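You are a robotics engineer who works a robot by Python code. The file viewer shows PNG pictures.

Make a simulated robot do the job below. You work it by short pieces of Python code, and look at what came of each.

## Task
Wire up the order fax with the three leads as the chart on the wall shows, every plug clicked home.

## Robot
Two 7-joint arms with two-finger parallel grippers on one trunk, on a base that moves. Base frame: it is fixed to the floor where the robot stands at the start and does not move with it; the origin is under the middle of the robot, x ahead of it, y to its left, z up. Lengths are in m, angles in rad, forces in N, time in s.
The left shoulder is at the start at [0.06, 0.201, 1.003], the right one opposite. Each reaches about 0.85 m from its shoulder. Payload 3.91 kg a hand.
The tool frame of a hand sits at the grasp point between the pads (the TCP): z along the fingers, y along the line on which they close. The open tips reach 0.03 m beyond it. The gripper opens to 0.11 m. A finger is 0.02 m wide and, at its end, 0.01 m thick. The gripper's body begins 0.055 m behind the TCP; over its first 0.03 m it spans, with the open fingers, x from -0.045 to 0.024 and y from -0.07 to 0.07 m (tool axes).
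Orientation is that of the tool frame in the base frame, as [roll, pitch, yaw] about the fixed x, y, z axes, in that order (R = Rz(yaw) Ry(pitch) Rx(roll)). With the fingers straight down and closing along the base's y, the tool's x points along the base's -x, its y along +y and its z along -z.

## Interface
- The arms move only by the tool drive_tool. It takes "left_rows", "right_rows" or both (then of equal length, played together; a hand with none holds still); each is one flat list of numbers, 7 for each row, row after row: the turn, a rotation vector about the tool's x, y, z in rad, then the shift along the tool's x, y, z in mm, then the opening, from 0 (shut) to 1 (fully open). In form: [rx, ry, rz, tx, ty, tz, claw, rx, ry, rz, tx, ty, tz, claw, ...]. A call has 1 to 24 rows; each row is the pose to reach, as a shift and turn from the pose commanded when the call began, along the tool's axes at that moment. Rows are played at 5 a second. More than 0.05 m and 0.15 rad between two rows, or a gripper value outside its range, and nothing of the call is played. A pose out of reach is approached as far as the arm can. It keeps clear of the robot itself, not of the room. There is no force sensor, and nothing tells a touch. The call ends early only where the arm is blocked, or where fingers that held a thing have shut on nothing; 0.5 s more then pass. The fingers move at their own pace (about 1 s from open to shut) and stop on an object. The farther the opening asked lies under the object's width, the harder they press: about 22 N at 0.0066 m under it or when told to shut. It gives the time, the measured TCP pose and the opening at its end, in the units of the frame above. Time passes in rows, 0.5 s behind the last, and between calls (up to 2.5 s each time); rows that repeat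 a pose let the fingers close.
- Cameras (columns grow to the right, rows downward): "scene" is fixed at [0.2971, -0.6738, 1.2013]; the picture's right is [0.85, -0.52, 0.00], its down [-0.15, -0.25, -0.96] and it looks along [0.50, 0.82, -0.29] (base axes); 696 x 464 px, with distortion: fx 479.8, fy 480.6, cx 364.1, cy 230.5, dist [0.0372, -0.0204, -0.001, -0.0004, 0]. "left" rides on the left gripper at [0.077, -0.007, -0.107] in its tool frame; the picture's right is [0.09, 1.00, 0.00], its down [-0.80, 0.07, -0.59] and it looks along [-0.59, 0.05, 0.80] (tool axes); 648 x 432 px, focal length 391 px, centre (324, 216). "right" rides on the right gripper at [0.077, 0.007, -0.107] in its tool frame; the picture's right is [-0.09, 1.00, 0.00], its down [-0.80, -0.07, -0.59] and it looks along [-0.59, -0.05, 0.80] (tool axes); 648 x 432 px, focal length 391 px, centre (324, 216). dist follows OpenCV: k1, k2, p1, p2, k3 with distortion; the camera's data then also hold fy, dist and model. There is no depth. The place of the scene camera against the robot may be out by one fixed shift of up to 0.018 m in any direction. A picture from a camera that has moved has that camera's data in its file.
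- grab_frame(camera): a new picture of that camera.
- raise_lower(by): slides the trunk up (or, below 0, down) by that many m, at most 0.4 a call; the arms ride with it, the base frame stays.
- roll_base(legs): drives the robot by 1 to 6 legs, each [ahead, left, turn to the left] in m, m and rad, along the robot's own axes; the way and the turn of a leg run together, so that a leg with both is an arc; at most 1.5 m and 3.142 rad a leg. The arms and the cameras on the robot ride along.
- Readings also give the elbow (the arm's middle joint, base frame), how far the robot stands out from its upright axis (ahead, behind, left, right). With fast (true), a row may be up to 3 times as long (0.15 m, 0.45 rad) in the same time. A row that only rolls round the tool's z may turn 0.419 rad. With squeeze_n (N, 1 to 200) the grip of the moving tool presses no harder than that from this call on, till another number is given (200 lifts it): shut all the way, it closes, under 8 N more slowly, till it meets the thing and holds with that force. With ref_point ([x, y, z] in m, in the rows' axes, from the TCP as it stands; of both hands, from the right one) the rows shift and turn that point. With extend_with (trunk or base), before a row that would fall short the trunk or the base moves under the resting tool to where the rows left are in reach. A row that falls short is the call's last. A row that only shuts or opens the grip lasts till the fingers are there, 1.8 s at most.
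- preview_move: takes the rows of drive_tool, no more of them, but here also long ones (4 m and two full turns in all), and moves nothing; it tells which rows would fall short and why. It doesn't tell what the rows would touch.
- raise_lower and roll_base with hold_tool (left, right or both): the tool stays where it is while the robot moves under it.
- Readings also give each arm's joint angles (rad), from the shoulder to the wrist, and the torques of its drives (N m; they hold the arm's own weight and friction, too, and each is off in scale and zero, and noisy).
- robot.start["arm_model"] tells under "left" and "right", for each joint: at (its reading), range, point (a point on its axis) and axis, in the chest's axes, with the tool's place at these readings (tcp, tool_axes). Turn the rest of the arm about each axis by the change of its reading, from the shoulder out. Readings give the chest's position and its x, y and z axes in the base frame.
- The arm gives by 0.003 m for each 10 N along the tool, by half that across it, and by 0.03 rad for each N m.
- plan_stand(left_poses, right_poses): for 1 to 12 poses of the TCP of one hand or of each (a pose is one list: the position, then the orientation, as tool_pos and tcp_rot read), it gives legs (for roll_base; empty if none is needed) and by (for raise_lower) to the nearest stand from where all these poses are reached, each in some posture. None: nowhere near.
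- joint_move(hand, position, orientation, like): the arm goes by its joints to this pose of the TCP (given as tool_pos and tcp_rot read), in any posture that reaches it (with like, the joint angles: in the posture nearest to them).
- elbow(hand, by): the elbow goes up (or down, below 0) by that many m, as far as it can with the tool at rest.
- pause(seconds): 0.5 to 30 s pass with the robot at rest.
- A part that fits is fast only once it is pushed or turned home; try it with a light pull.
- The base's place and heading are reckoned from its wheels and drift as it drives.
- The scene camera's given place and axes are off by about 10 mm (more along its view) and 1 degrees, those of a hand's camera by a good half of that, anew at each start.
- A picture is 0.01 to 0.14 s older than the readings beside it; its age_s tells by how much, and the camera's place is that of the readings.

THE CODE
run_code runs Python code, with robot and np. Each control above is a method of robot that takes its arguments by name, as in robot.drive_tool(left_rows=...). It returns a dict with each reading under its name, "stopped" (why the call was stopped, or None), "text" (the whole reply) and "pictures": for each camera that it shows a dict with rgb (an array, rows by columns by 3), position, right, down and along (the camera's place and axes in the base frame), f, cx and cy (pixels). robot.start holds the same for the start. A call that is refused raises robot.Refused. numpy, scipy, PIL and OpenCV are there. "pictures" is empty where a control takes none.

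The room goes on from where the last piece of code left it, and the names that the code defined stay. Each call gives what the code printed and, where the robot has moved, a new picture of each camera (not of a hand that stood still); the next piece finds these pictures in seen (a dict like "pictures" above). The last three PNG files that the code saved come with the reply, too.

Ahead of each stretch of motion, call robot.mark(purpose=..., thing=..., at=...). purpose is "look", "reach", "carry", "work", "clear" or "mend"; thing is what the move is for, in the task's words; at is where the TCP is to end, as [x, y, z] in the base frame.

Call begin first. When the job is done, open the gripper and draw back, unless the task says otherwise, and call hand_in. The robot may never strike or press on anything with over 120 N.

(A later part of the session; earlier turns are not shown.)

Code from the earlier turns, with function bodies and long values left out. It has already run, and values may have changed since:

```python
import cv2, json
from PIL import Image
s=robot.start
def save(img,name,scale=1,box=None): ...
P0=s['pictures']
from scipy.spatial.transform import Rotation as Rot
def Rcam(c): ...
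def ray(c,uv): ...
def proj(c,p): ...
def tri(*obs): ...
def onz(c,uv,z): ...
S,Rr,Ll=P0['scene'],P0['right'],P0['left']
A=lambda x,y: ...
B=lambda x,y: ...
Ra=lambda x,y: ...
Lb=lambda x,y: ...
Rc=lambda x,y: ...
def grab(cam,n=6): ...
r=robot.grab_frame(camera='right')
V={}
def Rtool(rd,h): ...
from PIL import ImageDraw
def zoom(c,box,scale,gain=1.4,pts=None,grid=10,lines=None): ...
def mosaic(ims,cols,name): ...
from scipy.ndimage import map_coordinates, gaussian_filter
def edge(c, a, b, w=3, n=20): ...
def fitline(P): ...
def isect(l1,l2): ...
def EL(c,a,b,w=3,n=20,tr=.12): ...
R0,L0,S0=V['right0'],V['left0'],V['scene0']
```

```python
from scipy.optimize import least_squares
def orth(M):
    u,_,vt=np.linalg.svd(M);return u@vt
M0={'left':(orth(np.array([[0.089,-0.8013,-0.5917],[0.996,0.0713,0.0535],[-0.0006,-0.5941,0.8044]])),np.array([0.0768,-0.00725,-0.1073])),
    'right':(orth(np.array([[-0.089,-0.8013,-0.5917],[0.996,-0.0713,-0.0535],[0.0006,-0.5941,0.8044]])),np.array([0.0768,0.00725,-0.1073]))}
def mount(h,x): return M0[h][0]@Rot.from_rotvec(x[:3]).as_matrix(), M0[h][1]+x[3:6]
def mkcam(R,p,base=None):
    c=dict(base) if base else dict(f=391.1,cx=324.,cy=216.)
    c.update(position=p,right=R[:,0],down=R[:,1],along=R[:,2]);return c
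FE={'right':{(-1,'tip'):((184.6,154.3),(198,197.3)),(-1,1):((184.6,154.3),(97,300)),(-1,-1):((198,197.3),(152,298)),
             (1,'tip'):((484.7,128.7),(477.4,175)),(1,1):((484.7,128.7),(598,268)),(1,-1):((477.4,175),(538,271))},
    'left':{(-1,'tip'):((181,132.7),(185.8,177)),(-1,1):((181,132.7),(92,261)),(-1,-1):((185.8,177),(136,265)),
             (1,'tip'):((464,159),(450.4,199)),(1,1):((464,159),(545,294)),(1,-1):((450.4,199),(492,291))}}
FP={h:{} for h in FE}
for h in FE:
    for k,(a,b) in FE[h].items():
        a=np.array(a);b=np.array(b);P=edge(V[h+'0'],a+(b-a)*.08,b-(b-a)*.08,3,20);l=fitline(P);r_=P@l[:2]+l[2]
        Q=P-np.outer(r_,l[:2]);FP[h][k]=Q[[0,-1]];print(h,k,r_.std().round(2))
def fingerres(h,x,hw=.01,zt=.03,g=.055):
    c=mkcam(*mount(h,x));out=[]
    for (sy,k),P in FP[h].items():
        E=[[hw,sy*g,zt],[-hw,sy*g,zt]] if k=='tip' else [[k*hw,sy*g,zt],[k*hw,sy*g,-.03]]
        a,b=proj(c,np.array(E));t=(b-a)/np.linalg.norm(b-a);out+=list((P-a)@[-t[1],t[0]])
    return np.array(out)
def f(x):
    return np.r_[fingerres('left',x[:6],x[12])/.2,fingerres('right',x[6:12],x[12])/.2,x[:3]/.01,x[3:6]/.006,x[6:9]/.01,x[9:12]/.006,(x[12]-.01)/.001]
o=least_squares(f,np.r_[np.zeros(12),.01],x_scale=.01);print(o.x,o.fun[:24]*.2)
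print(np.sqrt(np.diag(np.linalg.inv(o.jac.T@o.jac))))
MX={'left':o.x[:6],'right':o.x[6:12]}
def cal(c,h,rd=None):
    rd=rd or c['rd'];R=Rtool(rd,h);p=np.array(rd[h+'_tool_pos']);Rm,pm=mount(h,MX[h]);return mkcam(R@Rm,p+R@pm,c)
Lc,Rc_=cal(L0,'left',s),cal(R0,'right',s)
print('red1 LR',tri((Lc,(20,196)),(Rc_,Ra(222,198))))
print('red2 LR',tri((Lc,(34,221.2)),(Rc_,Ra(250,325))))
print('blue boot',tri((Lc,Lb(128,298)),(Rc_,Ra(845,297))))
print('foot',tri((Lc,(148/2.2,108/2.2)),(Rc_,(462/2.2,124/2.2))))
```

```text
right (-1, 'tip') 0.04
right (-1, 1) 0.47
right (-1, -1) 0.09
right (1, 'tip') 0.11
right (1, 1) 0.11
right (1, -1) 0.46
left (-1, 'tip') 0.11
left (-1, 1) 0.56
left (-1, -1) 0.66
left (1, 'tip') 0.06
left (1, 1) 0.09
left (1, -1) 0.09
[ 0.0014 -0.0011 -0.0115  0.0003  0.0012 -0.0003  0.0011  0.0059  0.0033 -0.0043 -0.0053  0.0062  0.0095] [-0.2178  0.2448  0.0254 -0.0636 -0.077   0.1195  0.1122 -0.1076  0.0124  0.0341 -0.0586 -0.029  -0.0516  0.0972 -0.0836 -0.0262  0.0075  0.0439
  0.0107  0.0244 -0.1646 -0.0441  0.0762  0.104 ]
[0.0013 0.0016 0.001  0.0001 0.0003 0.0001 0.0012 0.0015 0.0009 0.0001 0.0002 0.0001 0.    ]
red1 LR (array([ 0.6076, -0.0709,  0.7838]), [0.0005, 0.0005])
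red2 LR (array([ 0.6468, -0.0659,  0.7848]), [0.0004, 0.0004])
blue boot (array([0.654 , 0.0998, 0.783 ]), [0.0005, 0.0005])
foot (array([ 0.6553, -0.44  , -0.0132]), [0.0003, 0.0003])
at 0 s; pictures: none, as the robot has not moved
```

```python
Rs0=orth(Rcam(S0));ps0=np.array(S0['position'])
def scam(x,base=None): return mkcam(Rs0@Rot.from_rotvec(x[:3]).as_matrix(),ps0+x[3:6],base or S0)
pairs={'TEL':(B(222,413),Rc_,Ra(982,676)),'LINE':(B(321,435),Rc_,Ra(794,762)),'LAN':(B(427,458),Rc_,Ra(618,842)),'EXT3':(B(878,742),Rc_,Rc(828,671)),
'red1':(B(133,740),Rc_,Ra(222,198)),'red2':(B(215,707),Rc_,Ra(250,325)),'blue1':(A(522,792),Rc_,Ra(752,190)),'blue2':(A(607,760),Rc_,Ra(768,315)),
'green1':(A(275,487),Lc,Lb(1130,348)),'green2':(A(352,475),Lc,Lb(1090,432)),'exc':(B(952,915),Rc_,Rc(728,590)),'faxc':(B(592,565),Rc_,Ra(378,860)),
'ph1':(A(275,430),Lc,(450+140/6,230+215/6)),'ph2':(A(120,240),Lc,(450+1020/6,230+408/6))}
PL=['red1','red2','blue1','blue2','green1','green2']
def f(x):
    c=scam(x);out=[]
    for k,(uv,h,uh) in pairs.items():
        p=onz(h,uh,x[6]) if k in PL else tri((c,uv),(h,uh))[0]
        out+=list((proj(c,p)-uv)/.7)
    R=Rtool(s,'right');p=np.array(s['right_tool_pos'])
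    out+=list((proj(c,p+R@[-.0095,.055,.03])-(205.8,154.8))/.7)+list((proj(c,p+R@[.0095,-.055,.03])-(210.8,165.6))/.7)
    R=Rtool(s,'left');p=np.array(s['left_tool_pos'])
    out+=list((proj(c,p+R@[.0095,.055,.03])-(121.6,173.5))/.7)+list((proj(c,p+R@[.0095,-.055,.03])-(126.4,182.8))/.7)
    return np.r_[out,x[:3]/.02,x[3:6]/.015,(x[6]-.784)/.003]
o=least_squares(f,np.r_[np.zeros(6),.784],x_scale=.01);print(o.x,o.fun*.7)
SX=o.x[:6];Sc=scam(SX)
W={}
for k,(uv,h,uh) in pairs.items():
    W[k],e=tri((Sc,uv),(h,uh));print(k,W[k],e)
zt=o.x[6]-.007
for k,uv in {'fax bl':B(90,450),'phone bl':A(128,378),'phone back':A(530,368),'exch bl':B(688,630),'exch back':B(1290,868),'hub bl':A(612,352)}.items(): print(k,onz(Sc,uv,zt))
for k,uv in {'DATA':A(165,324),'PLINE':A(219,346),'LAN1':A(635,311),'EXT1':B(735,592),'EXT2':B(801,661)}.items(): print(k,onz(Sc,uv,W['TEL'][2]))
def ortho(c,z,x0=.5,x1=1.25,y0=-.55,y1=.85,res=.001):
    X,Y=np.meshgrid(np.arange(x1,x0,-res),np.arange(y1,y0,-res),indexing='ij')
    uv=proj(c,np.stack([X.ravel(),Y.ravel(),np.full(X.size,z)],1)).reshape(*X.shape,2).astype(np.float32)-.5
    im=cv2.remap(c['rgb'].astype(np.float32),uv[...,0],uv[...,1],cv2.INTER_CUBIC)
    im=Image.fromarray(np.clip(im*1.3,0,255).astype(np.uint8));d=ImageDraw.Draw(im)
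    st=.1 if res>=.0005 else .02
    for x in np.arange(np.ceil(x0/st)*st,x1,st):
        d.text((2,(x1-x)/res),'%.2f'%x,fill=(255,255,0))
        for y in np.arange(np.ceil(y0/st)*st,y1,st):
            u,v=(y1-y)/res,(x1-x)/res;d.ellipse([u-1,v-1,u+1,v+1],fill=(255,255,0));d.text((u,2),'%.2f'%y,fill=(255,255,0))
    return im
ortho(Sc,zt).save('a.png');ortho(Lc,zt+.003).save('b.png');ortho(Rc_,zt+.003).save('c.png')
```

```text
[ 0.0216 -0.0212  0.0012  0.0076 -0.022   0.0049  0.7855] [-0.1375  0.1321 -0.0686  0.0718 -0.0979  0.1106  0.0117 -0.0145  0.3256 -0.1594 -0.1885  0.0753  0.4606 -0.0942  0.636  -0.2352 -0.3834 -0.1273
  0.2927  0.0212 -0.0012  0.0014 -0.6792  0.7855 -0.2349  0.2646 -0.066   0.0805 -0.0832  0.1898 -0.1073  0.0633 -0.3834  0.1963  0.1102 -0.6338
  0.7543 -0.7414  0.0435  0.3547 -1.0251  0.2292  0.3562]
TEL [0.7658 0.1423 0.8195] [0.0004, 0.0004]
LINE [0.7958 0.0904 0.8192] [0.0002, 0.0002]
LAN [0.8262 0.0382 0.8188] [0.0003, 0.0003]
EXT3 [ 0.8199 -0.2613  0.818 ] [0.0, 0.0]
red1 [ 0.6059 -0.071   0.7855] [0.0003, 0.0003]
red2 [ 0.6461 -0.0661  0.7855] [0.0002, 0.0002]
blue1 [0.6161 0.0701 0.7858] [0.0004, 0.0004]
blue2 [0.655  0.0779 0.7857] [0.0006, 0.0006]
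green1 [0.6405 0.4446 0.7847] [0.0002, 0.0002]
green2 [0.6797 0.4389 0.786 ] [0.0002, 0.0002]
exc [ 0.8084 -0.3092  0.7784] [0.0, 0.0]
faxc [ 0.872  -0.0354  0.7781] [0.002, 0.002]
ph1 [0.6711 0.5426 0.7809] [0.001, 0.001]
ph2 [0.6329 0.6935 0.8615] [0.0003, 0.0003]
fax bl [0.7248 0.2221 0.7785]
phone bl [0.6298 0.6904 0.7785]
phone back [0.8416 0.5844 0.7785]
exch bl [ 0.8702 -0.1072  0.7785]
exch back [ 0.9358 -0.3518  0.7785]
hub bl [0.8979 0.5886 0.7785]
DATA [0.6441 0.6507 0.8195]
PLINE [0.6579 0.5909 0.8195]
LAN1 [0.8881 0.5334 0.8195]
EXT1 [ 0.8563 -0.1486  0.8195]
EXT2 [ 0.8372 -0.2056  0.8195]
at 0 s; pictures: a.png, b.png, c.png
```

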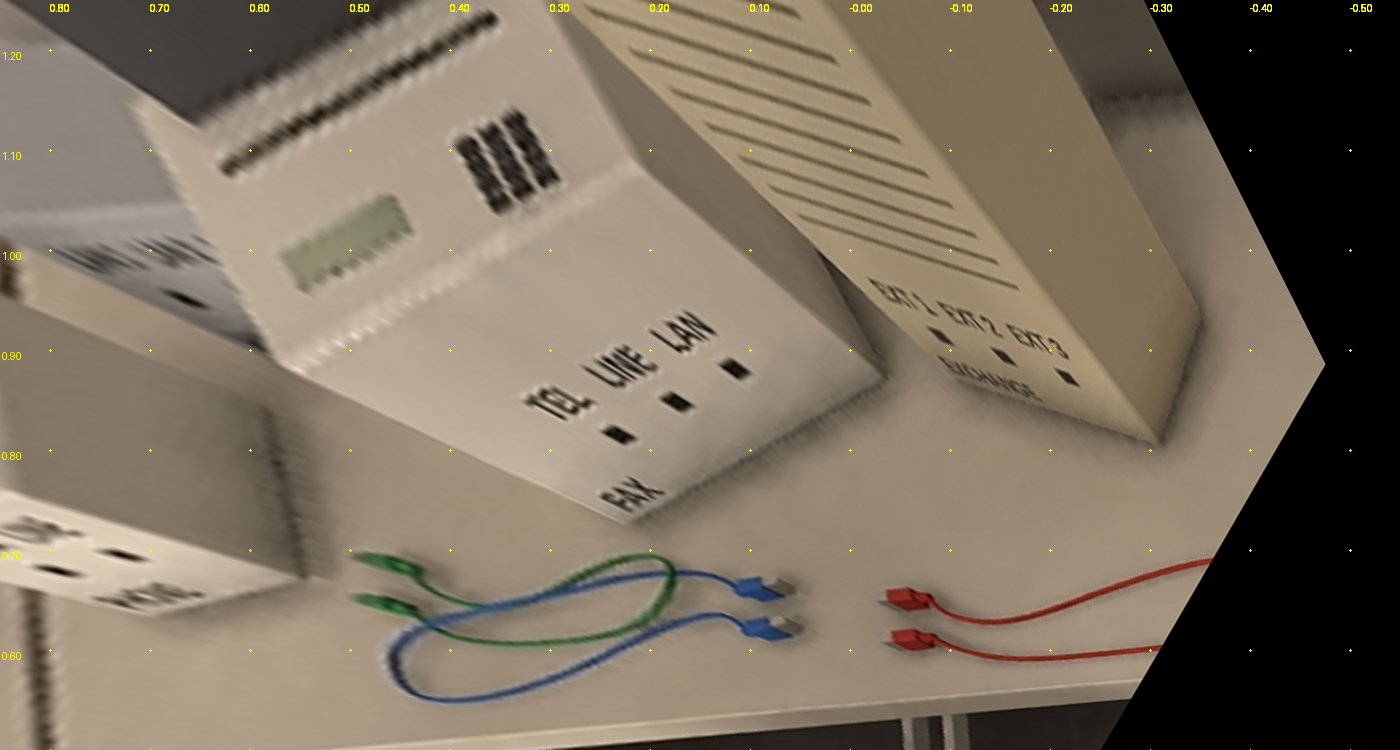

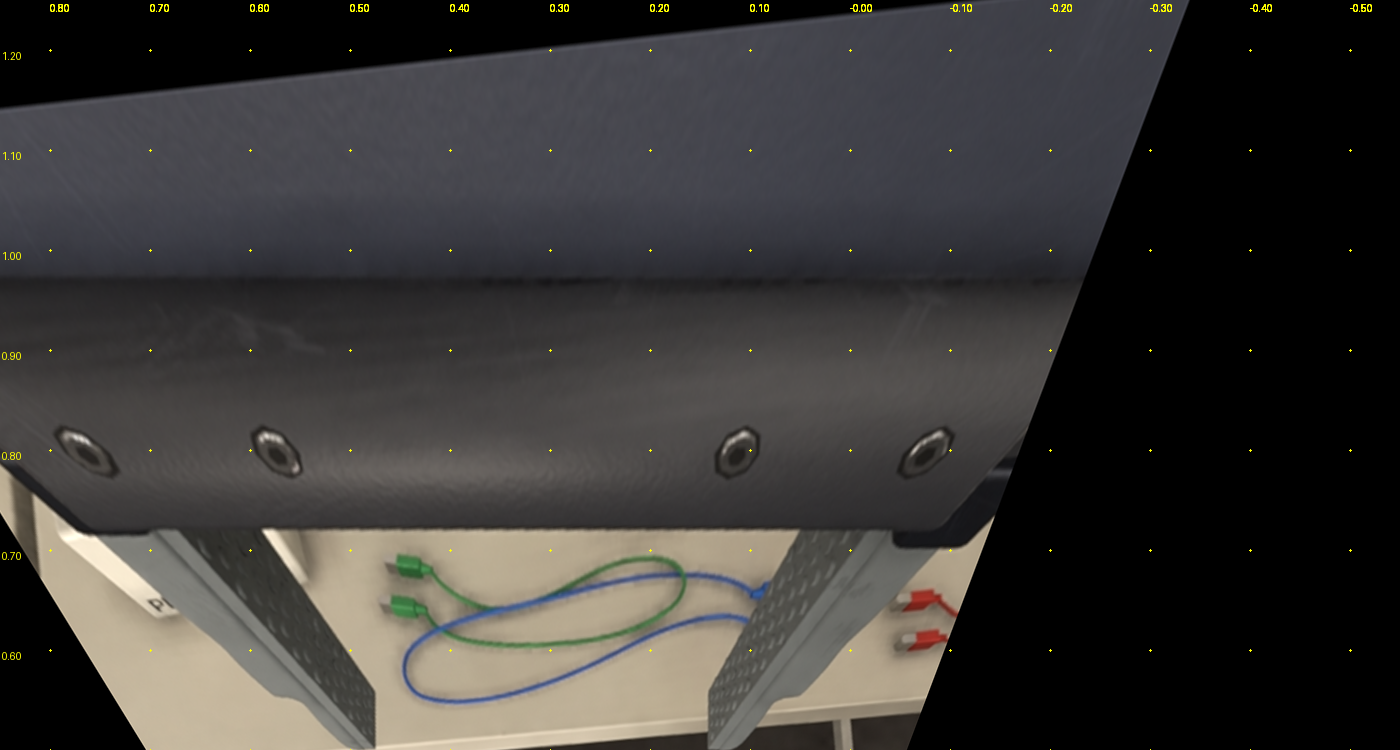

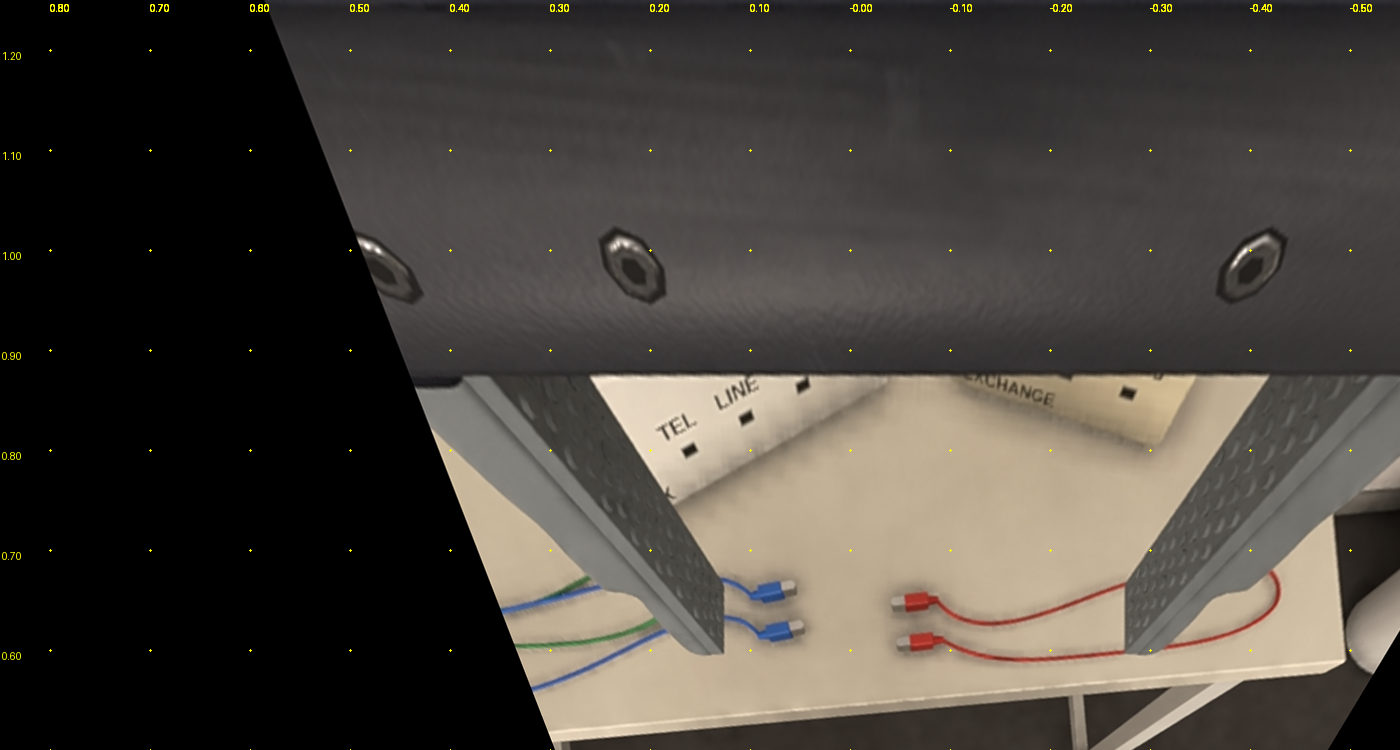

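```python
AM=s['arm_model'];ZT=.779
def Rz(a): return Rot.from_euler('z',a).as_matrix()
def Rg(hd,tilt=30):
    t=np.radians(tilt);z=np.array([np.sin(t),0,-np.cos(t)]);y=np.array([0,1.,0]);return Rz(np.radians(hd))@np.stack([np.cross(y,z),y,z],1)
def dirv(hd): return np.array([np.cos(np.radians(hd)),np.sin(np.radians(hd)),0])
def fk(h,q):
    m=AM[h];R=np.eye(3);t=np.zeros(3);pts=[];axs=[]
    for i in range(7):
        a=np.array(m['axis'][i]);p=np.array(m['point'][i]);pts.append(R@p+t);axs.append(R@a)
        Ri=cv2.Rodrigues(a/np.linalg.norm(a)*(q[i]-m['at'][i]))[0];t=t+R@(p-Ri@p);R=R@Ri
    return R@np.array(m['tcp'])+t,R@np.array(m['tool_axes']).T,np.array(pts),np.array(axs)
def ik(h,p,R,q0):
    rg=np.array(AM[h]['range'])
    def f(q):
        pp,RR,_,_=fk(h,q);return np.r_[(pp-p)*10,cv2.Rodrigues(R.T@RR)[0].ravel()*3,(q-q0)*.02]
    o=least_squares(f,np.clip(q0,rg[:,0]+.06,rg[:,1]-.06),bounds=(rg[:,0]+.05,rg[:,1]-.05));return o.x,np.linalg.norm(o.fun[:6])/10
G0=np.array([0,0,.026])
def tcp_for(pc,hd,g=G0,tilt=30):
    R=Rg(hd,tilt);return np.array(pc)-R@g,R
jobs={'left':[('blue2',W['blue2'],-79),('LAN',W['LAN']-.012*dirv(30),30),('blue1',W['blue1'],-79),('HUB',np.array([.87,.474,.819]),-10),('red1',W['red1'],96),('PH',np.array([.646,.588,.819]),14)],
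'right':[('green2',W['green2'],82),('LINE',W['LINE']-.012*dirv(30),30),('green1',W['green1'],82),('EXT3',W['EXT3']-.012*dirv(-17),-17.5),('red2',W['red2'],96),('TEL',W['TEL']-.012*dirv(30),30),('red1',W['red1'],96),('PH',np.array([.646,.588,.819]),14)]}
for st in [(.19,.15,.09,1.0),(.19,.22,.09,1.0),(.19,.22,.25,1.0)]:
    print(st)
    for h in jobs:
        q=np.array(AM[h]['at'])
        for n,pc,hd in jobs[h]:
            p,R=tcp_for(pc,hd);Rb=Rz(st[2]);pl=Rb.T@(p-[st[0],st[1],st[3]]);Rl=Rb.T@R
            q,e=ik(h,pl,Rl,np.array(AM[h]['at']));wr=pl-Rl[:,2]*.205
            print('  ',h,n,'d %.3f'%np.linalg.norm(wr-AM[h]['point'][1]),'err %.4f'%e,q.round(2),'elb z %.2f'%(fk(h,q)[2][3][2]+st[3]))
o_,d_=ray(Sc,(17,400));print([o_+d_*t for t in (.6,.8,1,1.2)])
mosaic([zoom(L0,(380,230,440,285),12),zoom(S0,(240,250,290,285),16,1.7)],2,'a.png')
```

```text
(0.19, 0.15, 0.09, 1.0)
   left blue2 d 0.435 err 0.0000 [-0.1   1.04  0.48  1.68 -0.65  0.45 -0.56] elb z 1.17
   left LAN d 0.617 err 0.0001 [-0.8   1.48 -0.23  0.64 -0.56  1.12  1.4 ] elb z 1.11
   left blue1 d 0.403 err 0.0000 [-0.16  0.99  0.44  1.81 -0.71  0.35 -0.43] elb z 1.19
   left HUB d 0.544 err 0.0000 [ 0.23  0.93  0.15  1.16 -0.41  0.56 -0.23] elb z 1.17
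   left red1 d 0.666 err 0.0139 [-1.01  1.85 -0.08  0.08 -0.37  1.94  2.58] elb z 1.01
   left PH d 0.367 err 0.0000 [ 0.33  0.45 -0.16  1.94 -0.43  0.11  0.02] elb z 1.27
   right green2 d 0.543 err 0.0000 [-0.53  1.26  0.18  1.16 -0.18  0.54 -0.65] elb z 1.15
   right LINE d 0.426 err 0.0001 [-0.19  0.75 -0.13  1.72 -0.26  0.23 -0.16] elb z 1.25
   right green1 d 0.519 err 0.0000 [-0.57  1.22  0.19  1.29 -0.25  0.46 -0.53] elb z 1.17
   right EXT3 d 0.467 err 0.0001 [ 0.17  0.68 -0.4   1.54 -0.05  0.28 -0.05] elb z 1.23
   right red2 d 0.415 err 0.0001 [ 0.47  0.63  0.08  1.76  0.15  0.83 -2.09] elb z 1.23
   right TEL d 0.409 err 0.0000 [-0.4   0.78 -0.24  1.78 -0.28  0.17  0.02] elb z 1.26
   right red1 d 0.379 err 0.0001 [ 0.49  0.56  0.04  1.9   0.18  0.78 -2.17] elb z 1.24
   right PH d 0.663 err 0.0111 [-1.06  1.82 -0.54  0.08 -0.05  1.22  0.97] elb z 1.02
(0.19, 0.22, 0.09, 1.0)
   left blue2 d 0.466 err 0.0000 [-0.28  1.13  0.45  1.54 -0.64  0.46 -0.46] elb z 1.17
   left LAN d 0.663 err 0.0110 [-0.82  1.76 -0.19  0.08 -0.55  1.39  1.32] elb z 1.02
   left blue1 d 0.437 err 0.0000 [-0.35  1.08  0.4   1.67 -0.68  0.37 -0.32] elb z 1.18
   left HUB d 0.531 err 0.0000 [ 0.07  0.94  0.08  1.23 -0.47  0.5  -0.04] elb z 1.18
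   left red1 d 0.724 err 0.0629 [-1.07  1.85 -0.04  0.08 -0.36  1.87  2.64] elb z 1.01
   left PH d 0.333 err 0.0001 [-0.13  0.49 -0.51  2.07 -0.32  0.01  0.12] elb z 1.29
   right green2 d 0.498 err 0.0000 [-0.37  1.13  0.24  1.4  -0.27  0.46 -0.67] elb z 1.17
   right LINE d 0.419 err 0.0001 [ 0.05  0.68 -0.02  1.74 -0.23  0.25 -0.37] elb z 1.24
   right green1 d 0.471 err 0.0000 [-0.42  1.1   0.24  1.52 -0.35  0.38 -0.53] elb z 1.19
   right EXT3 d 0.498 err 0.0001 [ 0.38  0.69 -0.31  1.4   0.07  0.36 -0.29] elb z 1.22
   right red2 d 0.442 err 0.0001 [ 0.53  0.64 -0.04  1.65  0.2   0.97 -2.26] elb z 1.22
   right TEL d 0.393 err 0.0001 [-0.17  0.68 -0.14  1.84 -0.31  0.17 -0.14] elb z 1.26
   right red1 d 0.410 err 0.0001 [ 0.54  0.56 -0.09  1.78  0.23  0.92 -2.36] elb z 1.24
   right PH d 0.599 err 0.0000 [-1.19  1.51 -0.54  0.8  -0.05  0.85  0.94] elb z 1.13
(0.19, 0.22, 0.25, 1.0)
   left blue2 d 0.497 err 0.0000 [-0.4   1.24  0.49  1.4  -0.6   0.55 -0.55] elb z 1.15
   left LAN d 0.690 err 0.0336 [-0.95  1.79 -0.16  0.08 -0.54  1.33  1.29] elb z 1.02
   left blue1 d 0.467 err 0.0000 [-0.45  1.19  0.47  1.54 -0.65  0.46 -0.42] elb z 1.17
   left HUB d 0.563 err 0.0000 [-0.08  1.09  0.11  1.05 -0.47  0.59 -0.06] elb z 1.16
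   left red1 d 0.745 err 0.0808 [-1.2   1.86 -0.03  0.08 -0.36  1.83  2.61] elb z 1.01
   left PH d 0.362 err 0.0001 [-0.26  0.61 -0.45  1.96 -0.36  0.07  0.2 ] elb z 1.28
   right green2 d 0.465 err 0.0001 [-0.23  1.02  0.22  1.55 -0.33  0.38 -0.6 ] elb z 1.19
   right LINE d 0.389 err 0.0001 [ 0.24  0.55 -0.01  1.86 -0.23  0.2  -0.4 ] elb z 1.26
   right green1 d 0.439 err 0.0001 [-0.3   0.99  0.2   1.66 -0.4   0.29 -0.45] elb z 1.20
   right EXT3 d 0.480 err 0.0001 [ 0.61  0.59 -0.27  1.48  0.16  0.33 -0.43] elb z 1.23
   right red2 d 0.423 err 0.0001 [ 0.62  0.55 -0.2   1.73  0.33  0.97 -2.44] elb z 1.24
   right TEL d 0.361 err 0.0001 [-0.02  0.56 -0.16  1.96 -0.35  0.11 -0.13] elb z 1.27
   right red1 d 0.392 err 0.0001 [ 0.63  0.49 -0.27  1.85  0.36  0.94 -2.54] elb z 1.25
   right PH d 0.573 err 0.0000 [-1.14  1.42 -0.6   0.98 -0.04  0.77  0.97] elb z 1.15
[array([ 0.2179, -0.1737,  0.9236]), array([0.1889, 0.0003, 0.8293]), array([0.16  , 0.1744, 0.7351]), array([0.1311, 0.3484, 0.6409])]
at 0 s; pictures: a.png
```

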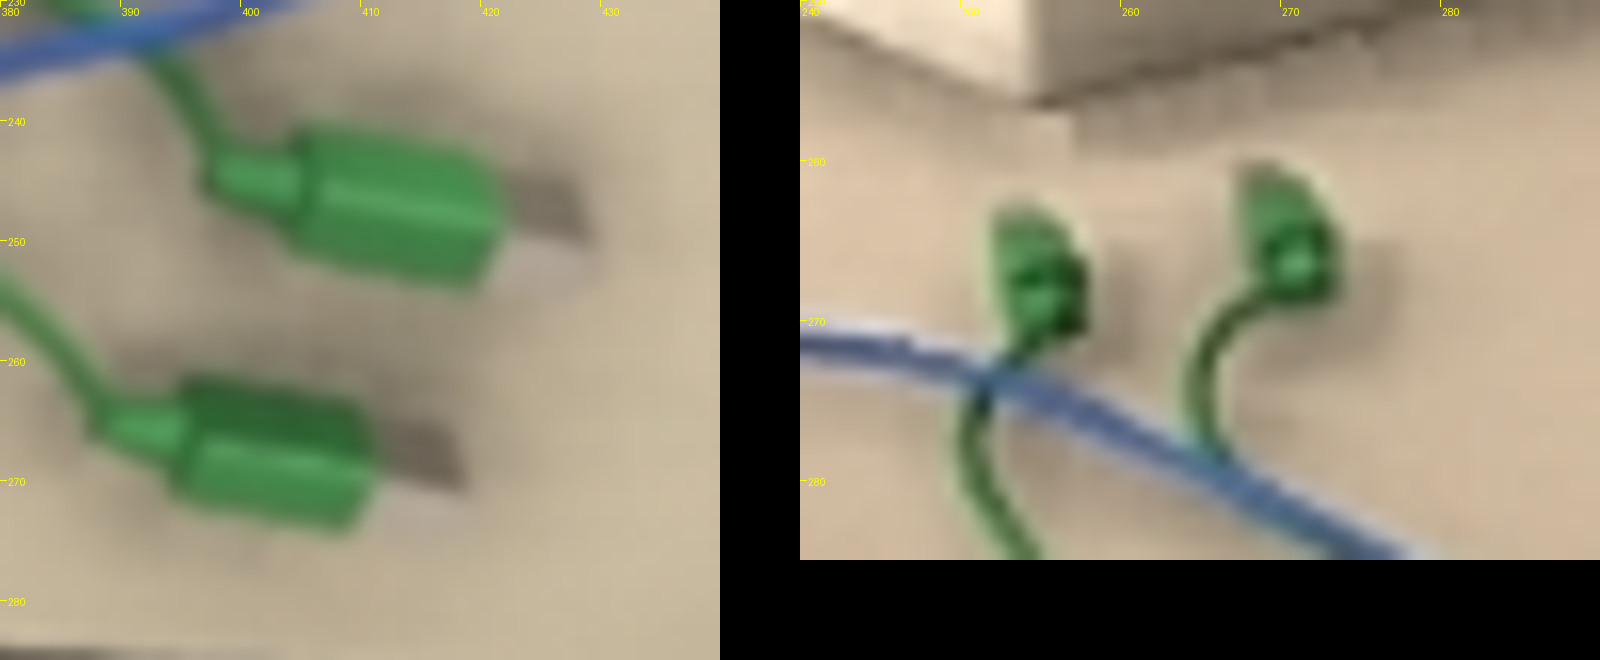

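```python
p,R=tcp_for(W['blue2'],-79)
robot.mark(purpose='reach',thing='plug of the blue lead',at=[float(v) for v in p])
r=robot.roll_base(legs=[[0.19,0.14,0.0]]);print(r['text'])
for cam in ['scene','left','right']: V[cam+'1']=grab(cam); V[cam+'1']['rd']=r
last=r
```

```text
time: 2.1
left_tool_pos: [0.5722, 0.436, 1.0891]
left_tcp_rot: [-3.139, -0.004, 3.137]
left_finger_gap: 0.1101
left_joint angles: [-0.023, 0.01, 0.012, 1.658, -0.351, 1.492, 0.066]
left_joint torques: [-2.5, -6.15, 2.15, -6.53, 0.0, 0.07, 0.11]
left_elbow: [0.2595, 0.4564, 1.3193]
right_tool_pos: [0.6357, 0.0702, 1.1579]
right_tcp_rot: [-3.14, -0.003, 3.135]
right_finger_gap: 0.11
right_joint angles: [-0.934, 0.478, -0.574, 1.182, -0.07, 1.688, 0.393]
right_joint torques: [-3.76, -7.99, 0.09, -6.23, 0.03, -0.08, -0.02]
right_elbow: [0.3453, -0.0454, 1.3292]
trunk travel left (down, up): [-0.447, 0.143]
robot x, y, heading: [0.1957, 0.1411, -0.001]
stands out: [0.49, 0.287, 0.38, 0.297]
chest position: [0.1971, 0.1423, 1.0021]
chest axes: [[1.0, -0.006, -0.0016], [0.006, 1.0, -0.0007], [0.0016, 0.0007, 1.0]]
at 2 s; pictures: scene, right, left
```

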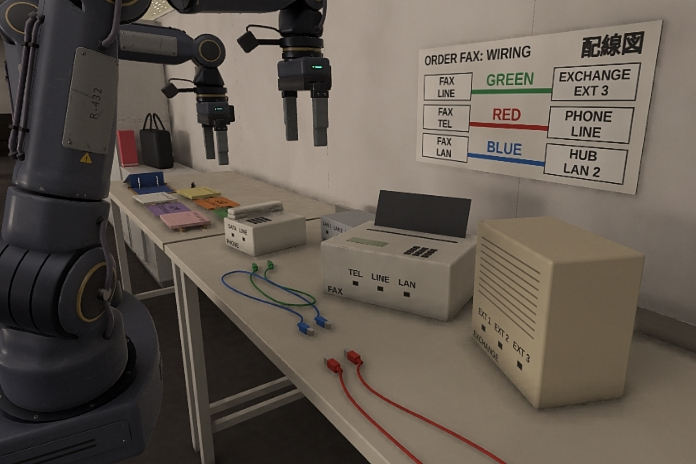

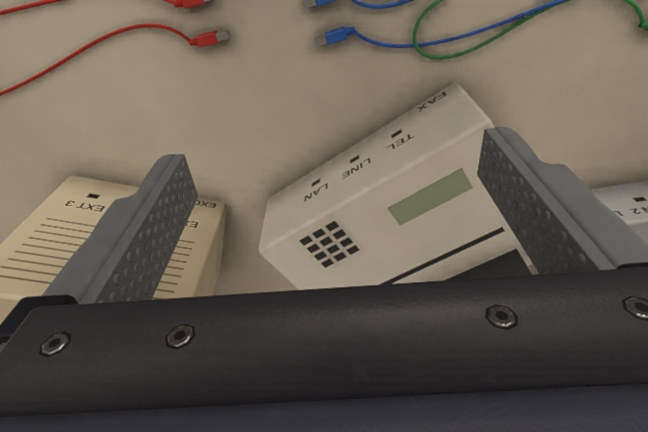

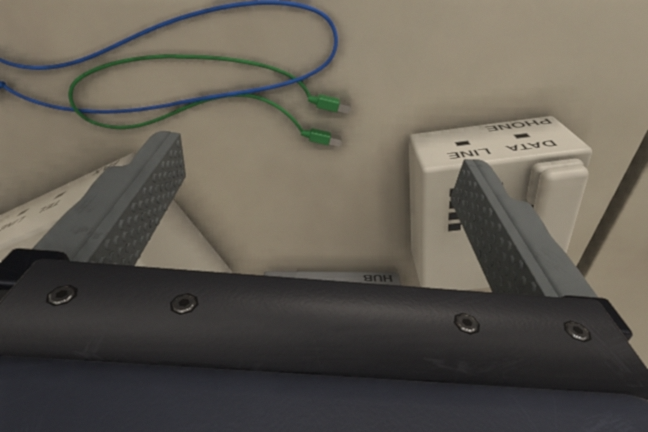

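```python
R1,L1,S1=V['right1'],V['left1'],V['scene1']
mosaic([zoom(R1,(180,15,240,60),11),zoom(R1,(305,15,365,60),11),zoom(L1,(300,82,360,127),11),zoom(L1,(292,115,352,160),11)],2,'a.png')
mosaic([zoom(R1,(300,120,410,200),6),zoom(R1,(60,165,130,220),8),zoom(L1,(440,110,550,170),6),zoom(R1,(588,175,648,225),10)],2,'b.png')
zoom(L1,(255,255,415,295),8).save('c.png')
def pose_from_cam(c,h):
    R=orth(Rcam(c))@M0[h][0].T;return c['position']-R@M0[h][1],R
for k,rd in (('0',s),('1',r)):
  for h in ['left','right']:
    p,R=pose_from_cam(V[h+k],h);print(k,h,p-rd[h+'_tool_pos'],Rot.from_matrix(R@Rtool(rd,h).T).as_rotvec(),Rot.from_matrix(R).as_euler('xyz'))
```

```text
0 left [0.0008 0.0001 0.0001] [-0.     -0.0001  0.0005] [ 3.141  -0.0009  3.1415]
0 right [-0.0008  0.0001  0.    ] [-0.0001  0.0002  0.0005] [-3.1409 -0.0012 -3.1405]
1 left [ 0.0001 -0.0001  0.0007] [ 0.0001 -0.0025 -0.0042] [-3.1391 -0.0015  3.1328]
1 right [-0.0014  0.0001 -0.0003] [ 0.0003 -0.0016  0.0024] [-3.1404 -0.0014  3.1374]
at 2 s; pictures: a.png, b.png, c.png
```

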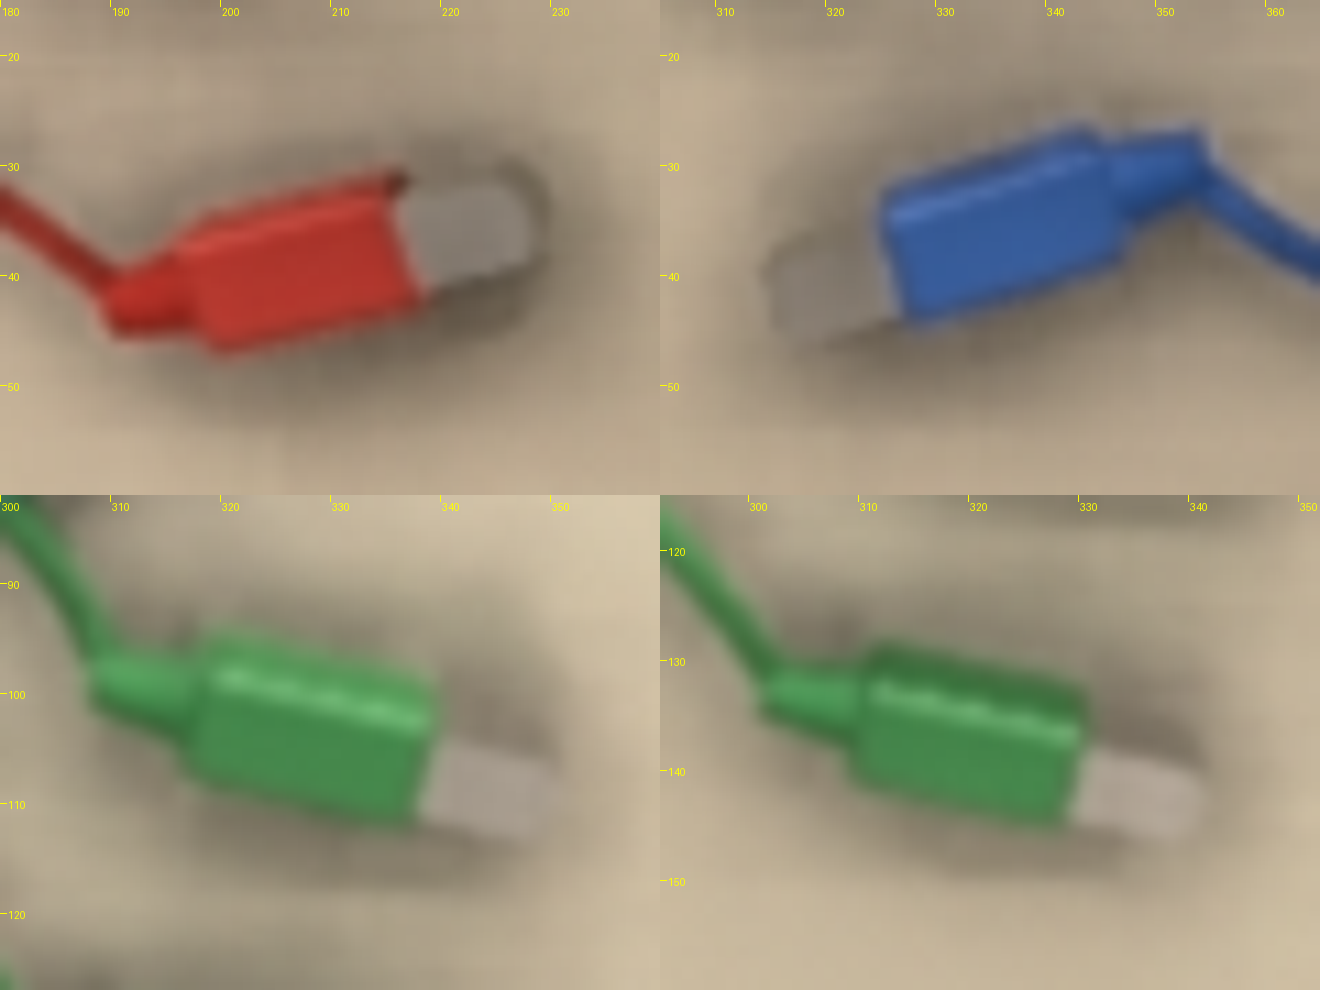

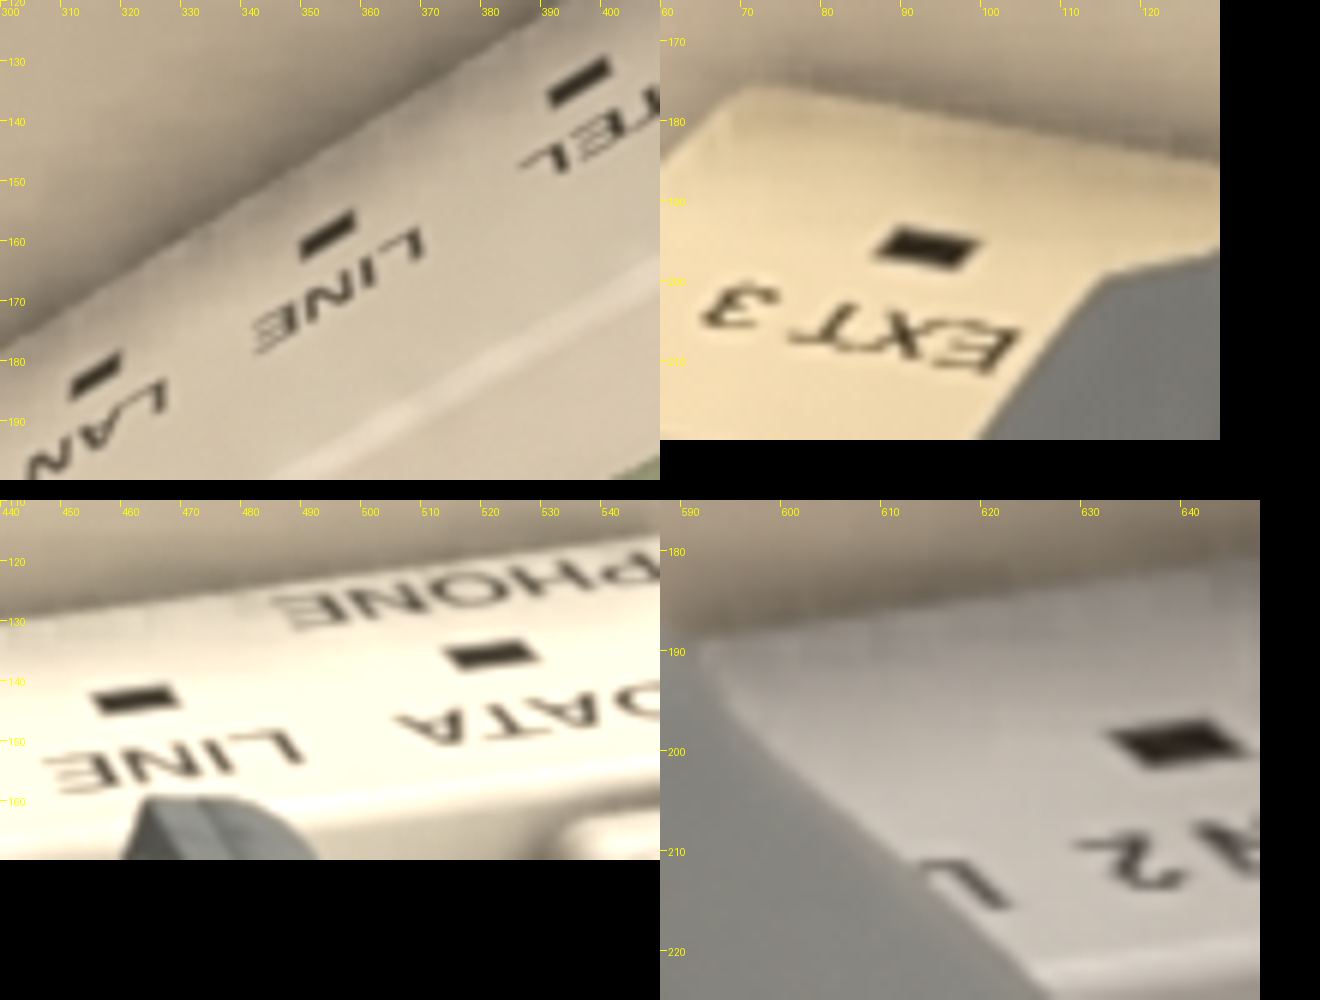

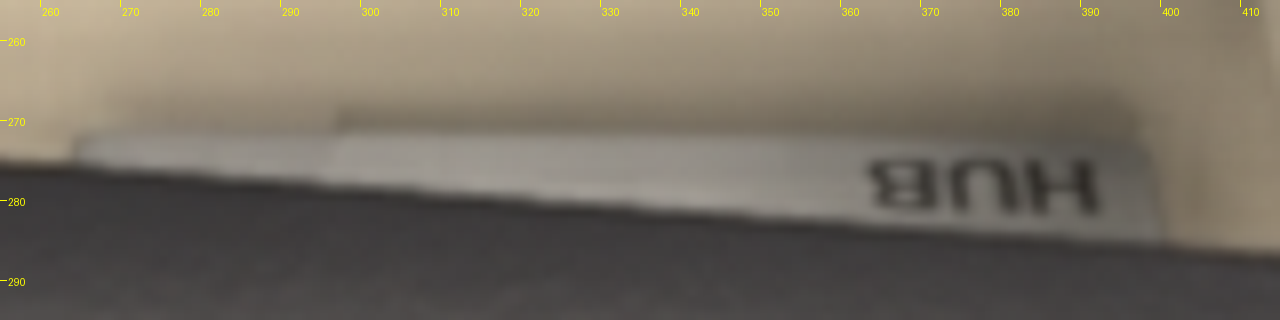

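```python
from scipy.ndimage import label, binary_dilation
def blob(c,uv,rad=8):
    x0,y0=max(int(uv[0]-rad),0),max(int(uv[1]-rad),0);g=c['rgb'][y0:int(uv[1]+rad)+1,x0:int(uv[0]+rad)+1].mean(2)
    dk=g[int(uv[1])-y0,int(uv[0])-x0];bg=np.percentile(g,70);lb,_=label(g<(dk+bg)/2);m=lb==lb[int(uv[1])-y0,int(uv[0])-x0]
    m2=binary_dilation(m,iterations=2);bg=np.median(g[binary_dilation(m2,iterations=1)&~m2]);dk=np.median(g[m])
    w=np.clip(((bg-g)/(bg-dk)-.15)/.7,0,1)*m2;Y,X=np.indices(g.shape)
    return np.array([(w*X).sum()/w.sum()+x0+.5,(w*Y).sum()/w.sum()+y0+.5])
VW={}
def addview(name,h,rd,stand,c=None):
    c=c or V[name];p1,R1_=pose_from_cam(c,h);p2,R2=np.array(rd[h+'_tool_pos']),Rtool(rd,h)
    VW[name]=dict(h=h,p=(p1+p2)/2,R=orth(R1_+R2),stand=stand)
addview('left0','left',s,0);addview('right0','right',s,0);addview('left1','left',r,1);addview('right1','right',r,1)
OBS=[]
def ob(v,n,uv,rad=8):
    q=blob(V[v],uv,rad) if rad else np.array(uv,float);OBS.append((v,n,q,.25 if rad else .6));return q
for n,uv in {'TEL':B(222,413),'LINE':B(321,435),'LAN':B(427,458),'EXT3':B(878,742),'DATA':A(165,324),'PLINE':A(219,346),'LAN1':A(635,311),'EXT1':B(735,592),'EXT2':B(801,661)}.items(): ob('scene0',n,uv,7)
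for n,uv in {'TEL':Ra(982,676),'LINE':Ra(794,762),'EXT3':Rc(828,671)}.items(): ob('right0',n,uv)
ob('right0','LAN',Ra(618,842),0)
for n,uv in {'TEL':(396.5,133.7),'LINE':(354.6,159),'LAN':(316,182.5),'EXT3':(93.5,196),'LAN2':(640,199.3)}.items(): ob('right1',n,uv,10)
for n,uv in {'PLINE':(462.5,143.3),'DATA':(522,135.7)}.items(): ob('left1',n,uv,11)
# plug body centres
for k in PL:
    uv,h,uh=pairs[k];ob('scene0',k,uv,0);ob('right0' if h is Rc_ else 'left0',k,uh,0)
OBS=[o for o in OBS if not(o[0]=='left0' and 'green' in o[1])]
ob('left0','green1',(413,247.4),0);ob('left0','green2',(402.8,267.9),0);ob('left0','red1',(19.8,196.1),0);ob('left0','red2',(34.5,221.2),0)
ob('left1','green1',(328,103.2),0);ob('left1','green2',(320,136.9),0);ob('right1','red2',(207.4,38.7),0);ob('right1','blue2',(336,35.5),0)
SOCK={'TEL':('fax',1),'LINE':('fax',0),'LAN':('fax',-1),'EXT1':('ex',1),'EXT2':('ex',0),'EXT3':('ex',-1),'DATA':('ph',1),'PLINE':('ph',0),'LAN1':('hub',1),'LAN2':('hub',0),'LAN3':('hub',-1)}
X={'mleft':MX['left'].copy(),'mright':MX['right'].copy(),'scene':SX.copy(),'st0':np.zeros(3),'sp':np.array([.06]),'zs':np.array([.819]),'zp':np.array([.785]),
 'fax':np.array([.7958,.0904,.52]),'ex':np.array([.8372,-.2056,-.3]),'ph':np.array([.658,.591,.24]),'hub':np.array([.88,.474,-.1])}
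for k in PL: X[k]=W[k][:2].copy()
STAND={0:np.array([0,0,0.]),1:np.array([.196,.141,0])};CUR=1
def point(n,X_=None):
    X_=X_ or X
    if n in SOCK:
        d,i=SOCK[n];x,y,a=X_[d];return np.array([x-np.sin(a)*i*X_['sp'][0],y+np.cos(a)*i*X_['sp'][0],X_['zs'][0]])
    return np.r_[X_[n],X_['zp']] if len(X_[n])==2 else X_[n]
def vpose(v,X_=None):
    X_=X_ or X;w=VW[v];d=X_.get('v'+v,np.zeros(6));R=cv2.Rodrigues(d[:3].copy())[0]@w['R'];p=w['p']+d[3:]
    if w['stand']!=CUR:
        e=X_['st%d'%w['stand']];Rb=cv2.Rodrigues(np.array([0,0,e[2]]))[0];o=STAND[w['stand']];p=Rb@(p-o)+o+[e[0],e[1],0];R=Rb@R
    return p,R
def vcam(v,X_=None):
    X_=X_ or X
    if v.startswith('scene'): return scam(X_['scene'],V[v])
    p,R=vpose(v,X_);h=VW[v]['h'];Rm,pm=mount(h,X_['m'+h]);return mkcam(R@Rm,p+R@pm,V[v])
EXTRA=[]
def BA(show=True):
    global X,SD
    for v in VW: X.setdefault('v'+v,np.zeros(6))
    ks=list(X);ix=np.cumsum([0]+[len(X[k]) for k in ks]);un=lambda x:{k:x[ix[i]:ix[i+1]] for i,k in enumerate(ks)}
    vs={o[0] for o in OBS}
    def f(x):
        Y=un(x);C={v:vcam(v,Y) for v in vs};out=[(proj(C[v],point(n,Y))-uv)/sg for v,n,uv,sg in OBS]
        for h in('left','right'): out+=[fingerres(h,Y['m'+h],.0095)/.25,Y['m'+h]/.008]
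        out+=[Y['scene']/.02,(Y['sp']-.06)/.0003]
        for k in ks:
            if k[0]=='v': out.append(Y[k]/np.r_[[.0018]*3,[.0005]*3])
            if k[:2]=='st': out.append(Y[k]/[.006,.006,.01])
        for e in EXTRA: out.append(e(Y))
        return np.concatenate(out)
    o=least_squares(f,np.concatenate([X[k] for k in ks]),x_scale=.01,loss='soft_l1',f_scale=2,max_nfev=12);X=un(o.x)
    SD=un(np.sqrt(np.abs(np.diag(np.linalg.pinv(o.jac.T@o.jac)))))
    for i,(v,n,uv,sg) in enumerate(OBS):
        e=o.fun[2*i:2*i+2]
        if np.abs(e).max()>2: print(' res',v,n,e*sg)
    if show:
        for k in ks:
            if show is True or k in show: print(k,X[k],SD[k])
    print('cost',o.cost,len(o.fun)-len(o.x))
BA()
for uv in [(264,271.5),(398,272)]: print('hub edge',onz(vcam('left1'),uv,X['zs'][0]-.04))
for uv in [(440,129.5),(550,115.5)]: print('ph edge',onz(vcam('left1'),uv,X['zs'][0]-.04))
for uv in [(300,178),(390,122.5)]: print('fax edge',onz(vcam('right1'),uv,X['zs'][0]-.04))
for k,v,a,b in [('blue2','right1',(347,38.6),(327.5,44.6)),('red2','right1',(199.5,47.1),(218,43.2)),('green1','left1',(318.5,108.3),(337,112.2)),('green2','left1',(311,141.6),(328,145.2))]:
    d=onz(vcam(v),b,.79)-onz(vcam(v),a,.79);print(k,np.degrees(np.arctan2(d[1],d[0])))
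```

```text
res scene0 LAN1 [0.7096 0.1228]
 res scene0 EXT1 [-0.7734 -0.0154]
 res right1 LAN2 [ 0.0609 -4.8898]
mleft [ 0.0034 -0.0008 -0.0115  0.0001  0.0012 -0.0005] [0.0016 0.0017 0.0012 0.0002 0.0003 0.0002]
mright [ 0.0024  0.0064  0.0019 -0.0044 -0.0054  0.0061] [0.0014 0.0017 0.0011 0.0001 0.0003 0.0002]
scene [ 0.0205 -0.0197  0.0012  0.0081 -0.0198  0.0043] [0.0038 0.0031 0.0037 0.0039 0.0034 0.0041]
st0 [ 0.0006 -0.0002 -0.0006] [0.0016 0.0022 0.0028]
sp [0.0601] [0.0002]
zs [0.8181] [0.0016]
zp [0.7848] [0.0016]
fax [0.797  0.0909 0.52  ] [0.0017 0.001  0.0044]
ex [ 0.8382 -0.204  -0.3005] [0.002  0.0018 0.0088]
ph [0.6596 0.5891 0.2399] [0.0017 0.0013 0.0069]
hub [ 0.8851  0.4709 -0.1   ] [0.0086 0.0032 0.1272]
red1 [ 0.6069 -0.0708] [0.0017 0.0013]
red2 [ 0.6471 -0.066 ] [0.0016 0.0012]
blue1 [0.6168 0.0701] [0.0016 0.0012]
blue2 [0.6567 0.0783] [0.0015 0.001 ]
green1 [0.6417 0.4449] [0.0016 0.0009]
green2 [0.6812 0.4395] [0.0017 0.001 ]
vleft0 [-0.0001 -0.     -0.0006 -0.0002 -0.0001  0.0002] [0.0015 0.0016 0.0016 0.0005 0.0005 0.0005]
vright0 [ 0.0002 -0.0011 -0.0002  0.0003  0.0001  0.0003] [0.0015 0.0016 0.0016 0.0005 0.0005 0.0005]
vleft1 [ 0.0001  0.002   0.0009 -0.0022  0.     -0.0004] [0.0017 0.0021 0.0018 0.0015 0.0005 0.0005]
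vright1 [-0.0014  0.0024  0.002  -0.0017 -0.0003  0.0002] [0.0016 0.0021 0.002  0.0012 0.0005 0.0005]
cost 70.4626019052568 74
hub edge [0.9066 0.376  0.7781]
hub edge [0.8877 0.5729 0.7781]
ph edge [0.6628 0.5751 0.7781]
ph edge [0.6349 0.6919 0.7781]
fax edge [0.841  0.0139 0.7781]
fax edge [0.7691 0.1407 0.7781]
blue2 -79.08443975787223
red2 95.63187789396305
green1 83.19801274994391
green2 82.51033906388533
at 2 s; pictures: none, as the robot has not moved
```

```python
_ls=least_squares
def BA(show=True):
    global X,SD
    for v in VW: X.setdefault('v'+v,np.zeros(6))
    ks=list(X);ix=np.cumsum([0]+[len(X[k]) for k in ks]);un=lambda x:{k:x[ix[i]:ix[i+1]] for i,k in enumerate(ks)}
    vs={o[0] for o in OBS}
    def f(x):
        Y=un(x);C={v:vcam(v,Y) for v in vs};out=[(proj(C[v],point(n,Y))-uv)/sg for v,n,uv,sg in OBS]
        for h in('left','right'): out+=[fingerres(h,Y['m'+h],.0095)/.25,Y['m'+h]/.008]
        out+=[Y['scene']/.02,(Y['sp']-.06)/.0003]
        for k in ks:
            if k[0]=='v': out.append(Y[k]/np.r_[[.0018]*3,[.0005]*3])
            if k[:2]=='st': out.append(Y[k]/[.006,.006,.01])
        for e in EXTRA: out.append(e(Y))
        return np.concatenate(out)
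    x=np.concatenate([X[k] for k in ks])
    for it in range(6):
        r0=f(x)
        if it in(0,3): J=np.stack([(f(x+1e-6*e)-r0)/1e-6 for e in np.eye(len(x))],1)
        H=J.T@J+np.eye(len(x))*1.;x=x-np.linalg.solve(H,J.T@r0)
    X=un(x);r0=f(x);SD=un(np.sqrt(np.diag(np.linalg.inv(H))))
    for i,(v,n,uv,sg) in enumerate(OBS):
        e=r0[2*i:2*i+2]
        if np.abs(e).max()>2: print(' res',v,n,e*sg)
    if show:
        for k in ks:
            if show is True or k in show: print(k,X[k],SD[k])
    print('chi2',r0@r0,len(r0)-len(x))
BA()
for uv in [(264,271.5),(398,272)]: print('hub edge',onz(vcam('left1'),uv,X['zs'][0]-.04))
for uv in [(440,129.5),(550,115.5)]: print('ph edge',onz(vcam('left1'),uv,X['zs'][0]-.04))
for uv in [(300,178),(390,122.5)]: print('fax edge',onz(vcam('right1'),uv,X['zs'][0]-.04))
```

```text
mleft [ 0.0024 -0.0019 -0.0108  0.0002  0.0013 -0.0004] [0.0015 0.0017 0.0011 0.0002 0.0003 0.0002]
mright [ 0.0011  0.0058  0.0035 -0.0043 -0.0053  0.0062] [0.0013 0.0016 0.001  0.0001 0.0003 0.0002]
scene [ 0.0235 -0.0189 -0.0008  0.0112 -0.0167  0.001 ] [0.0025 0.0026 0.0028 0.0034 0.0031 0.0029]
st0 [ 0.0038  0.0022 -0.0026] [0.0012 0.002  0.0024]
sp [0.06] [0.0002]
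zs [0.8192] [0.0015]
zp [0.7851] [0.0015]
fax [0.7997 0.0912 0.5164] [0.0012 0.0009 0.0041]
ex [ 0.8402 -0.2032 -0.32  ] [0.0015 0.0017 0.0051]
ph [0.6626 0.5885 0.2358] [0.001  0.0012 0.0067]
hub [0.8983 0.4742 0.0844] [0.0017 0.0019 0.0261]
red1 [ 0.61   -0.0699] [0.0012 0.0012]
red2 [ 0.6499 -0.0651] [0.0011 0.0011]
blue1 [0.6206 0.0713] [0.0012 0.0011]
blue2 [0.66   0.0792] [0.0011 0.0009]
green1 [0.6453 0.4449] [0.001  0.0009]
green2 [0.6851 0.4394] [0.0012 0.001 ]
vleft0 [-0.0002  0.0005 -0.0007 -0.0001 -0.0001 -0.    ] [0.0015 0.0016 0.0016 0.0005 0.0005 0.0005]
vright0 [ 0.0008 -0.0003  0.      0.0001  0.0001 -0.    ] [0.0015 0.0015 0.0016 0.0005 0.0005 0.0005]
vleft1 [ 0.0001  0.0002  0.0001 -0.      0.      0.    ] [0.0017 0.0017 0.0017 0.0005 0.0005 0.0005]
vright1 [-0.     -0.0002 -0.0004  0.     -0.      0.0001] [0.0014 0.0016 0.0016 0.0005 0.0005 0.0005]
chi2 18.78862223077719 74
hub edge [0.9098 0.3752 0.7792]
hub edge [0.8912 0.5723 0.7792]
ph edge [0.6659 0.5747 0.7792]
ph edge [0.6383 0.6913 0.7792]
fax edge [0.8437 0.0141 0.7792]
fax edge [0.7724 0.141  0.7792]
at 2 s; pictures: none, as the robot has not moved
```

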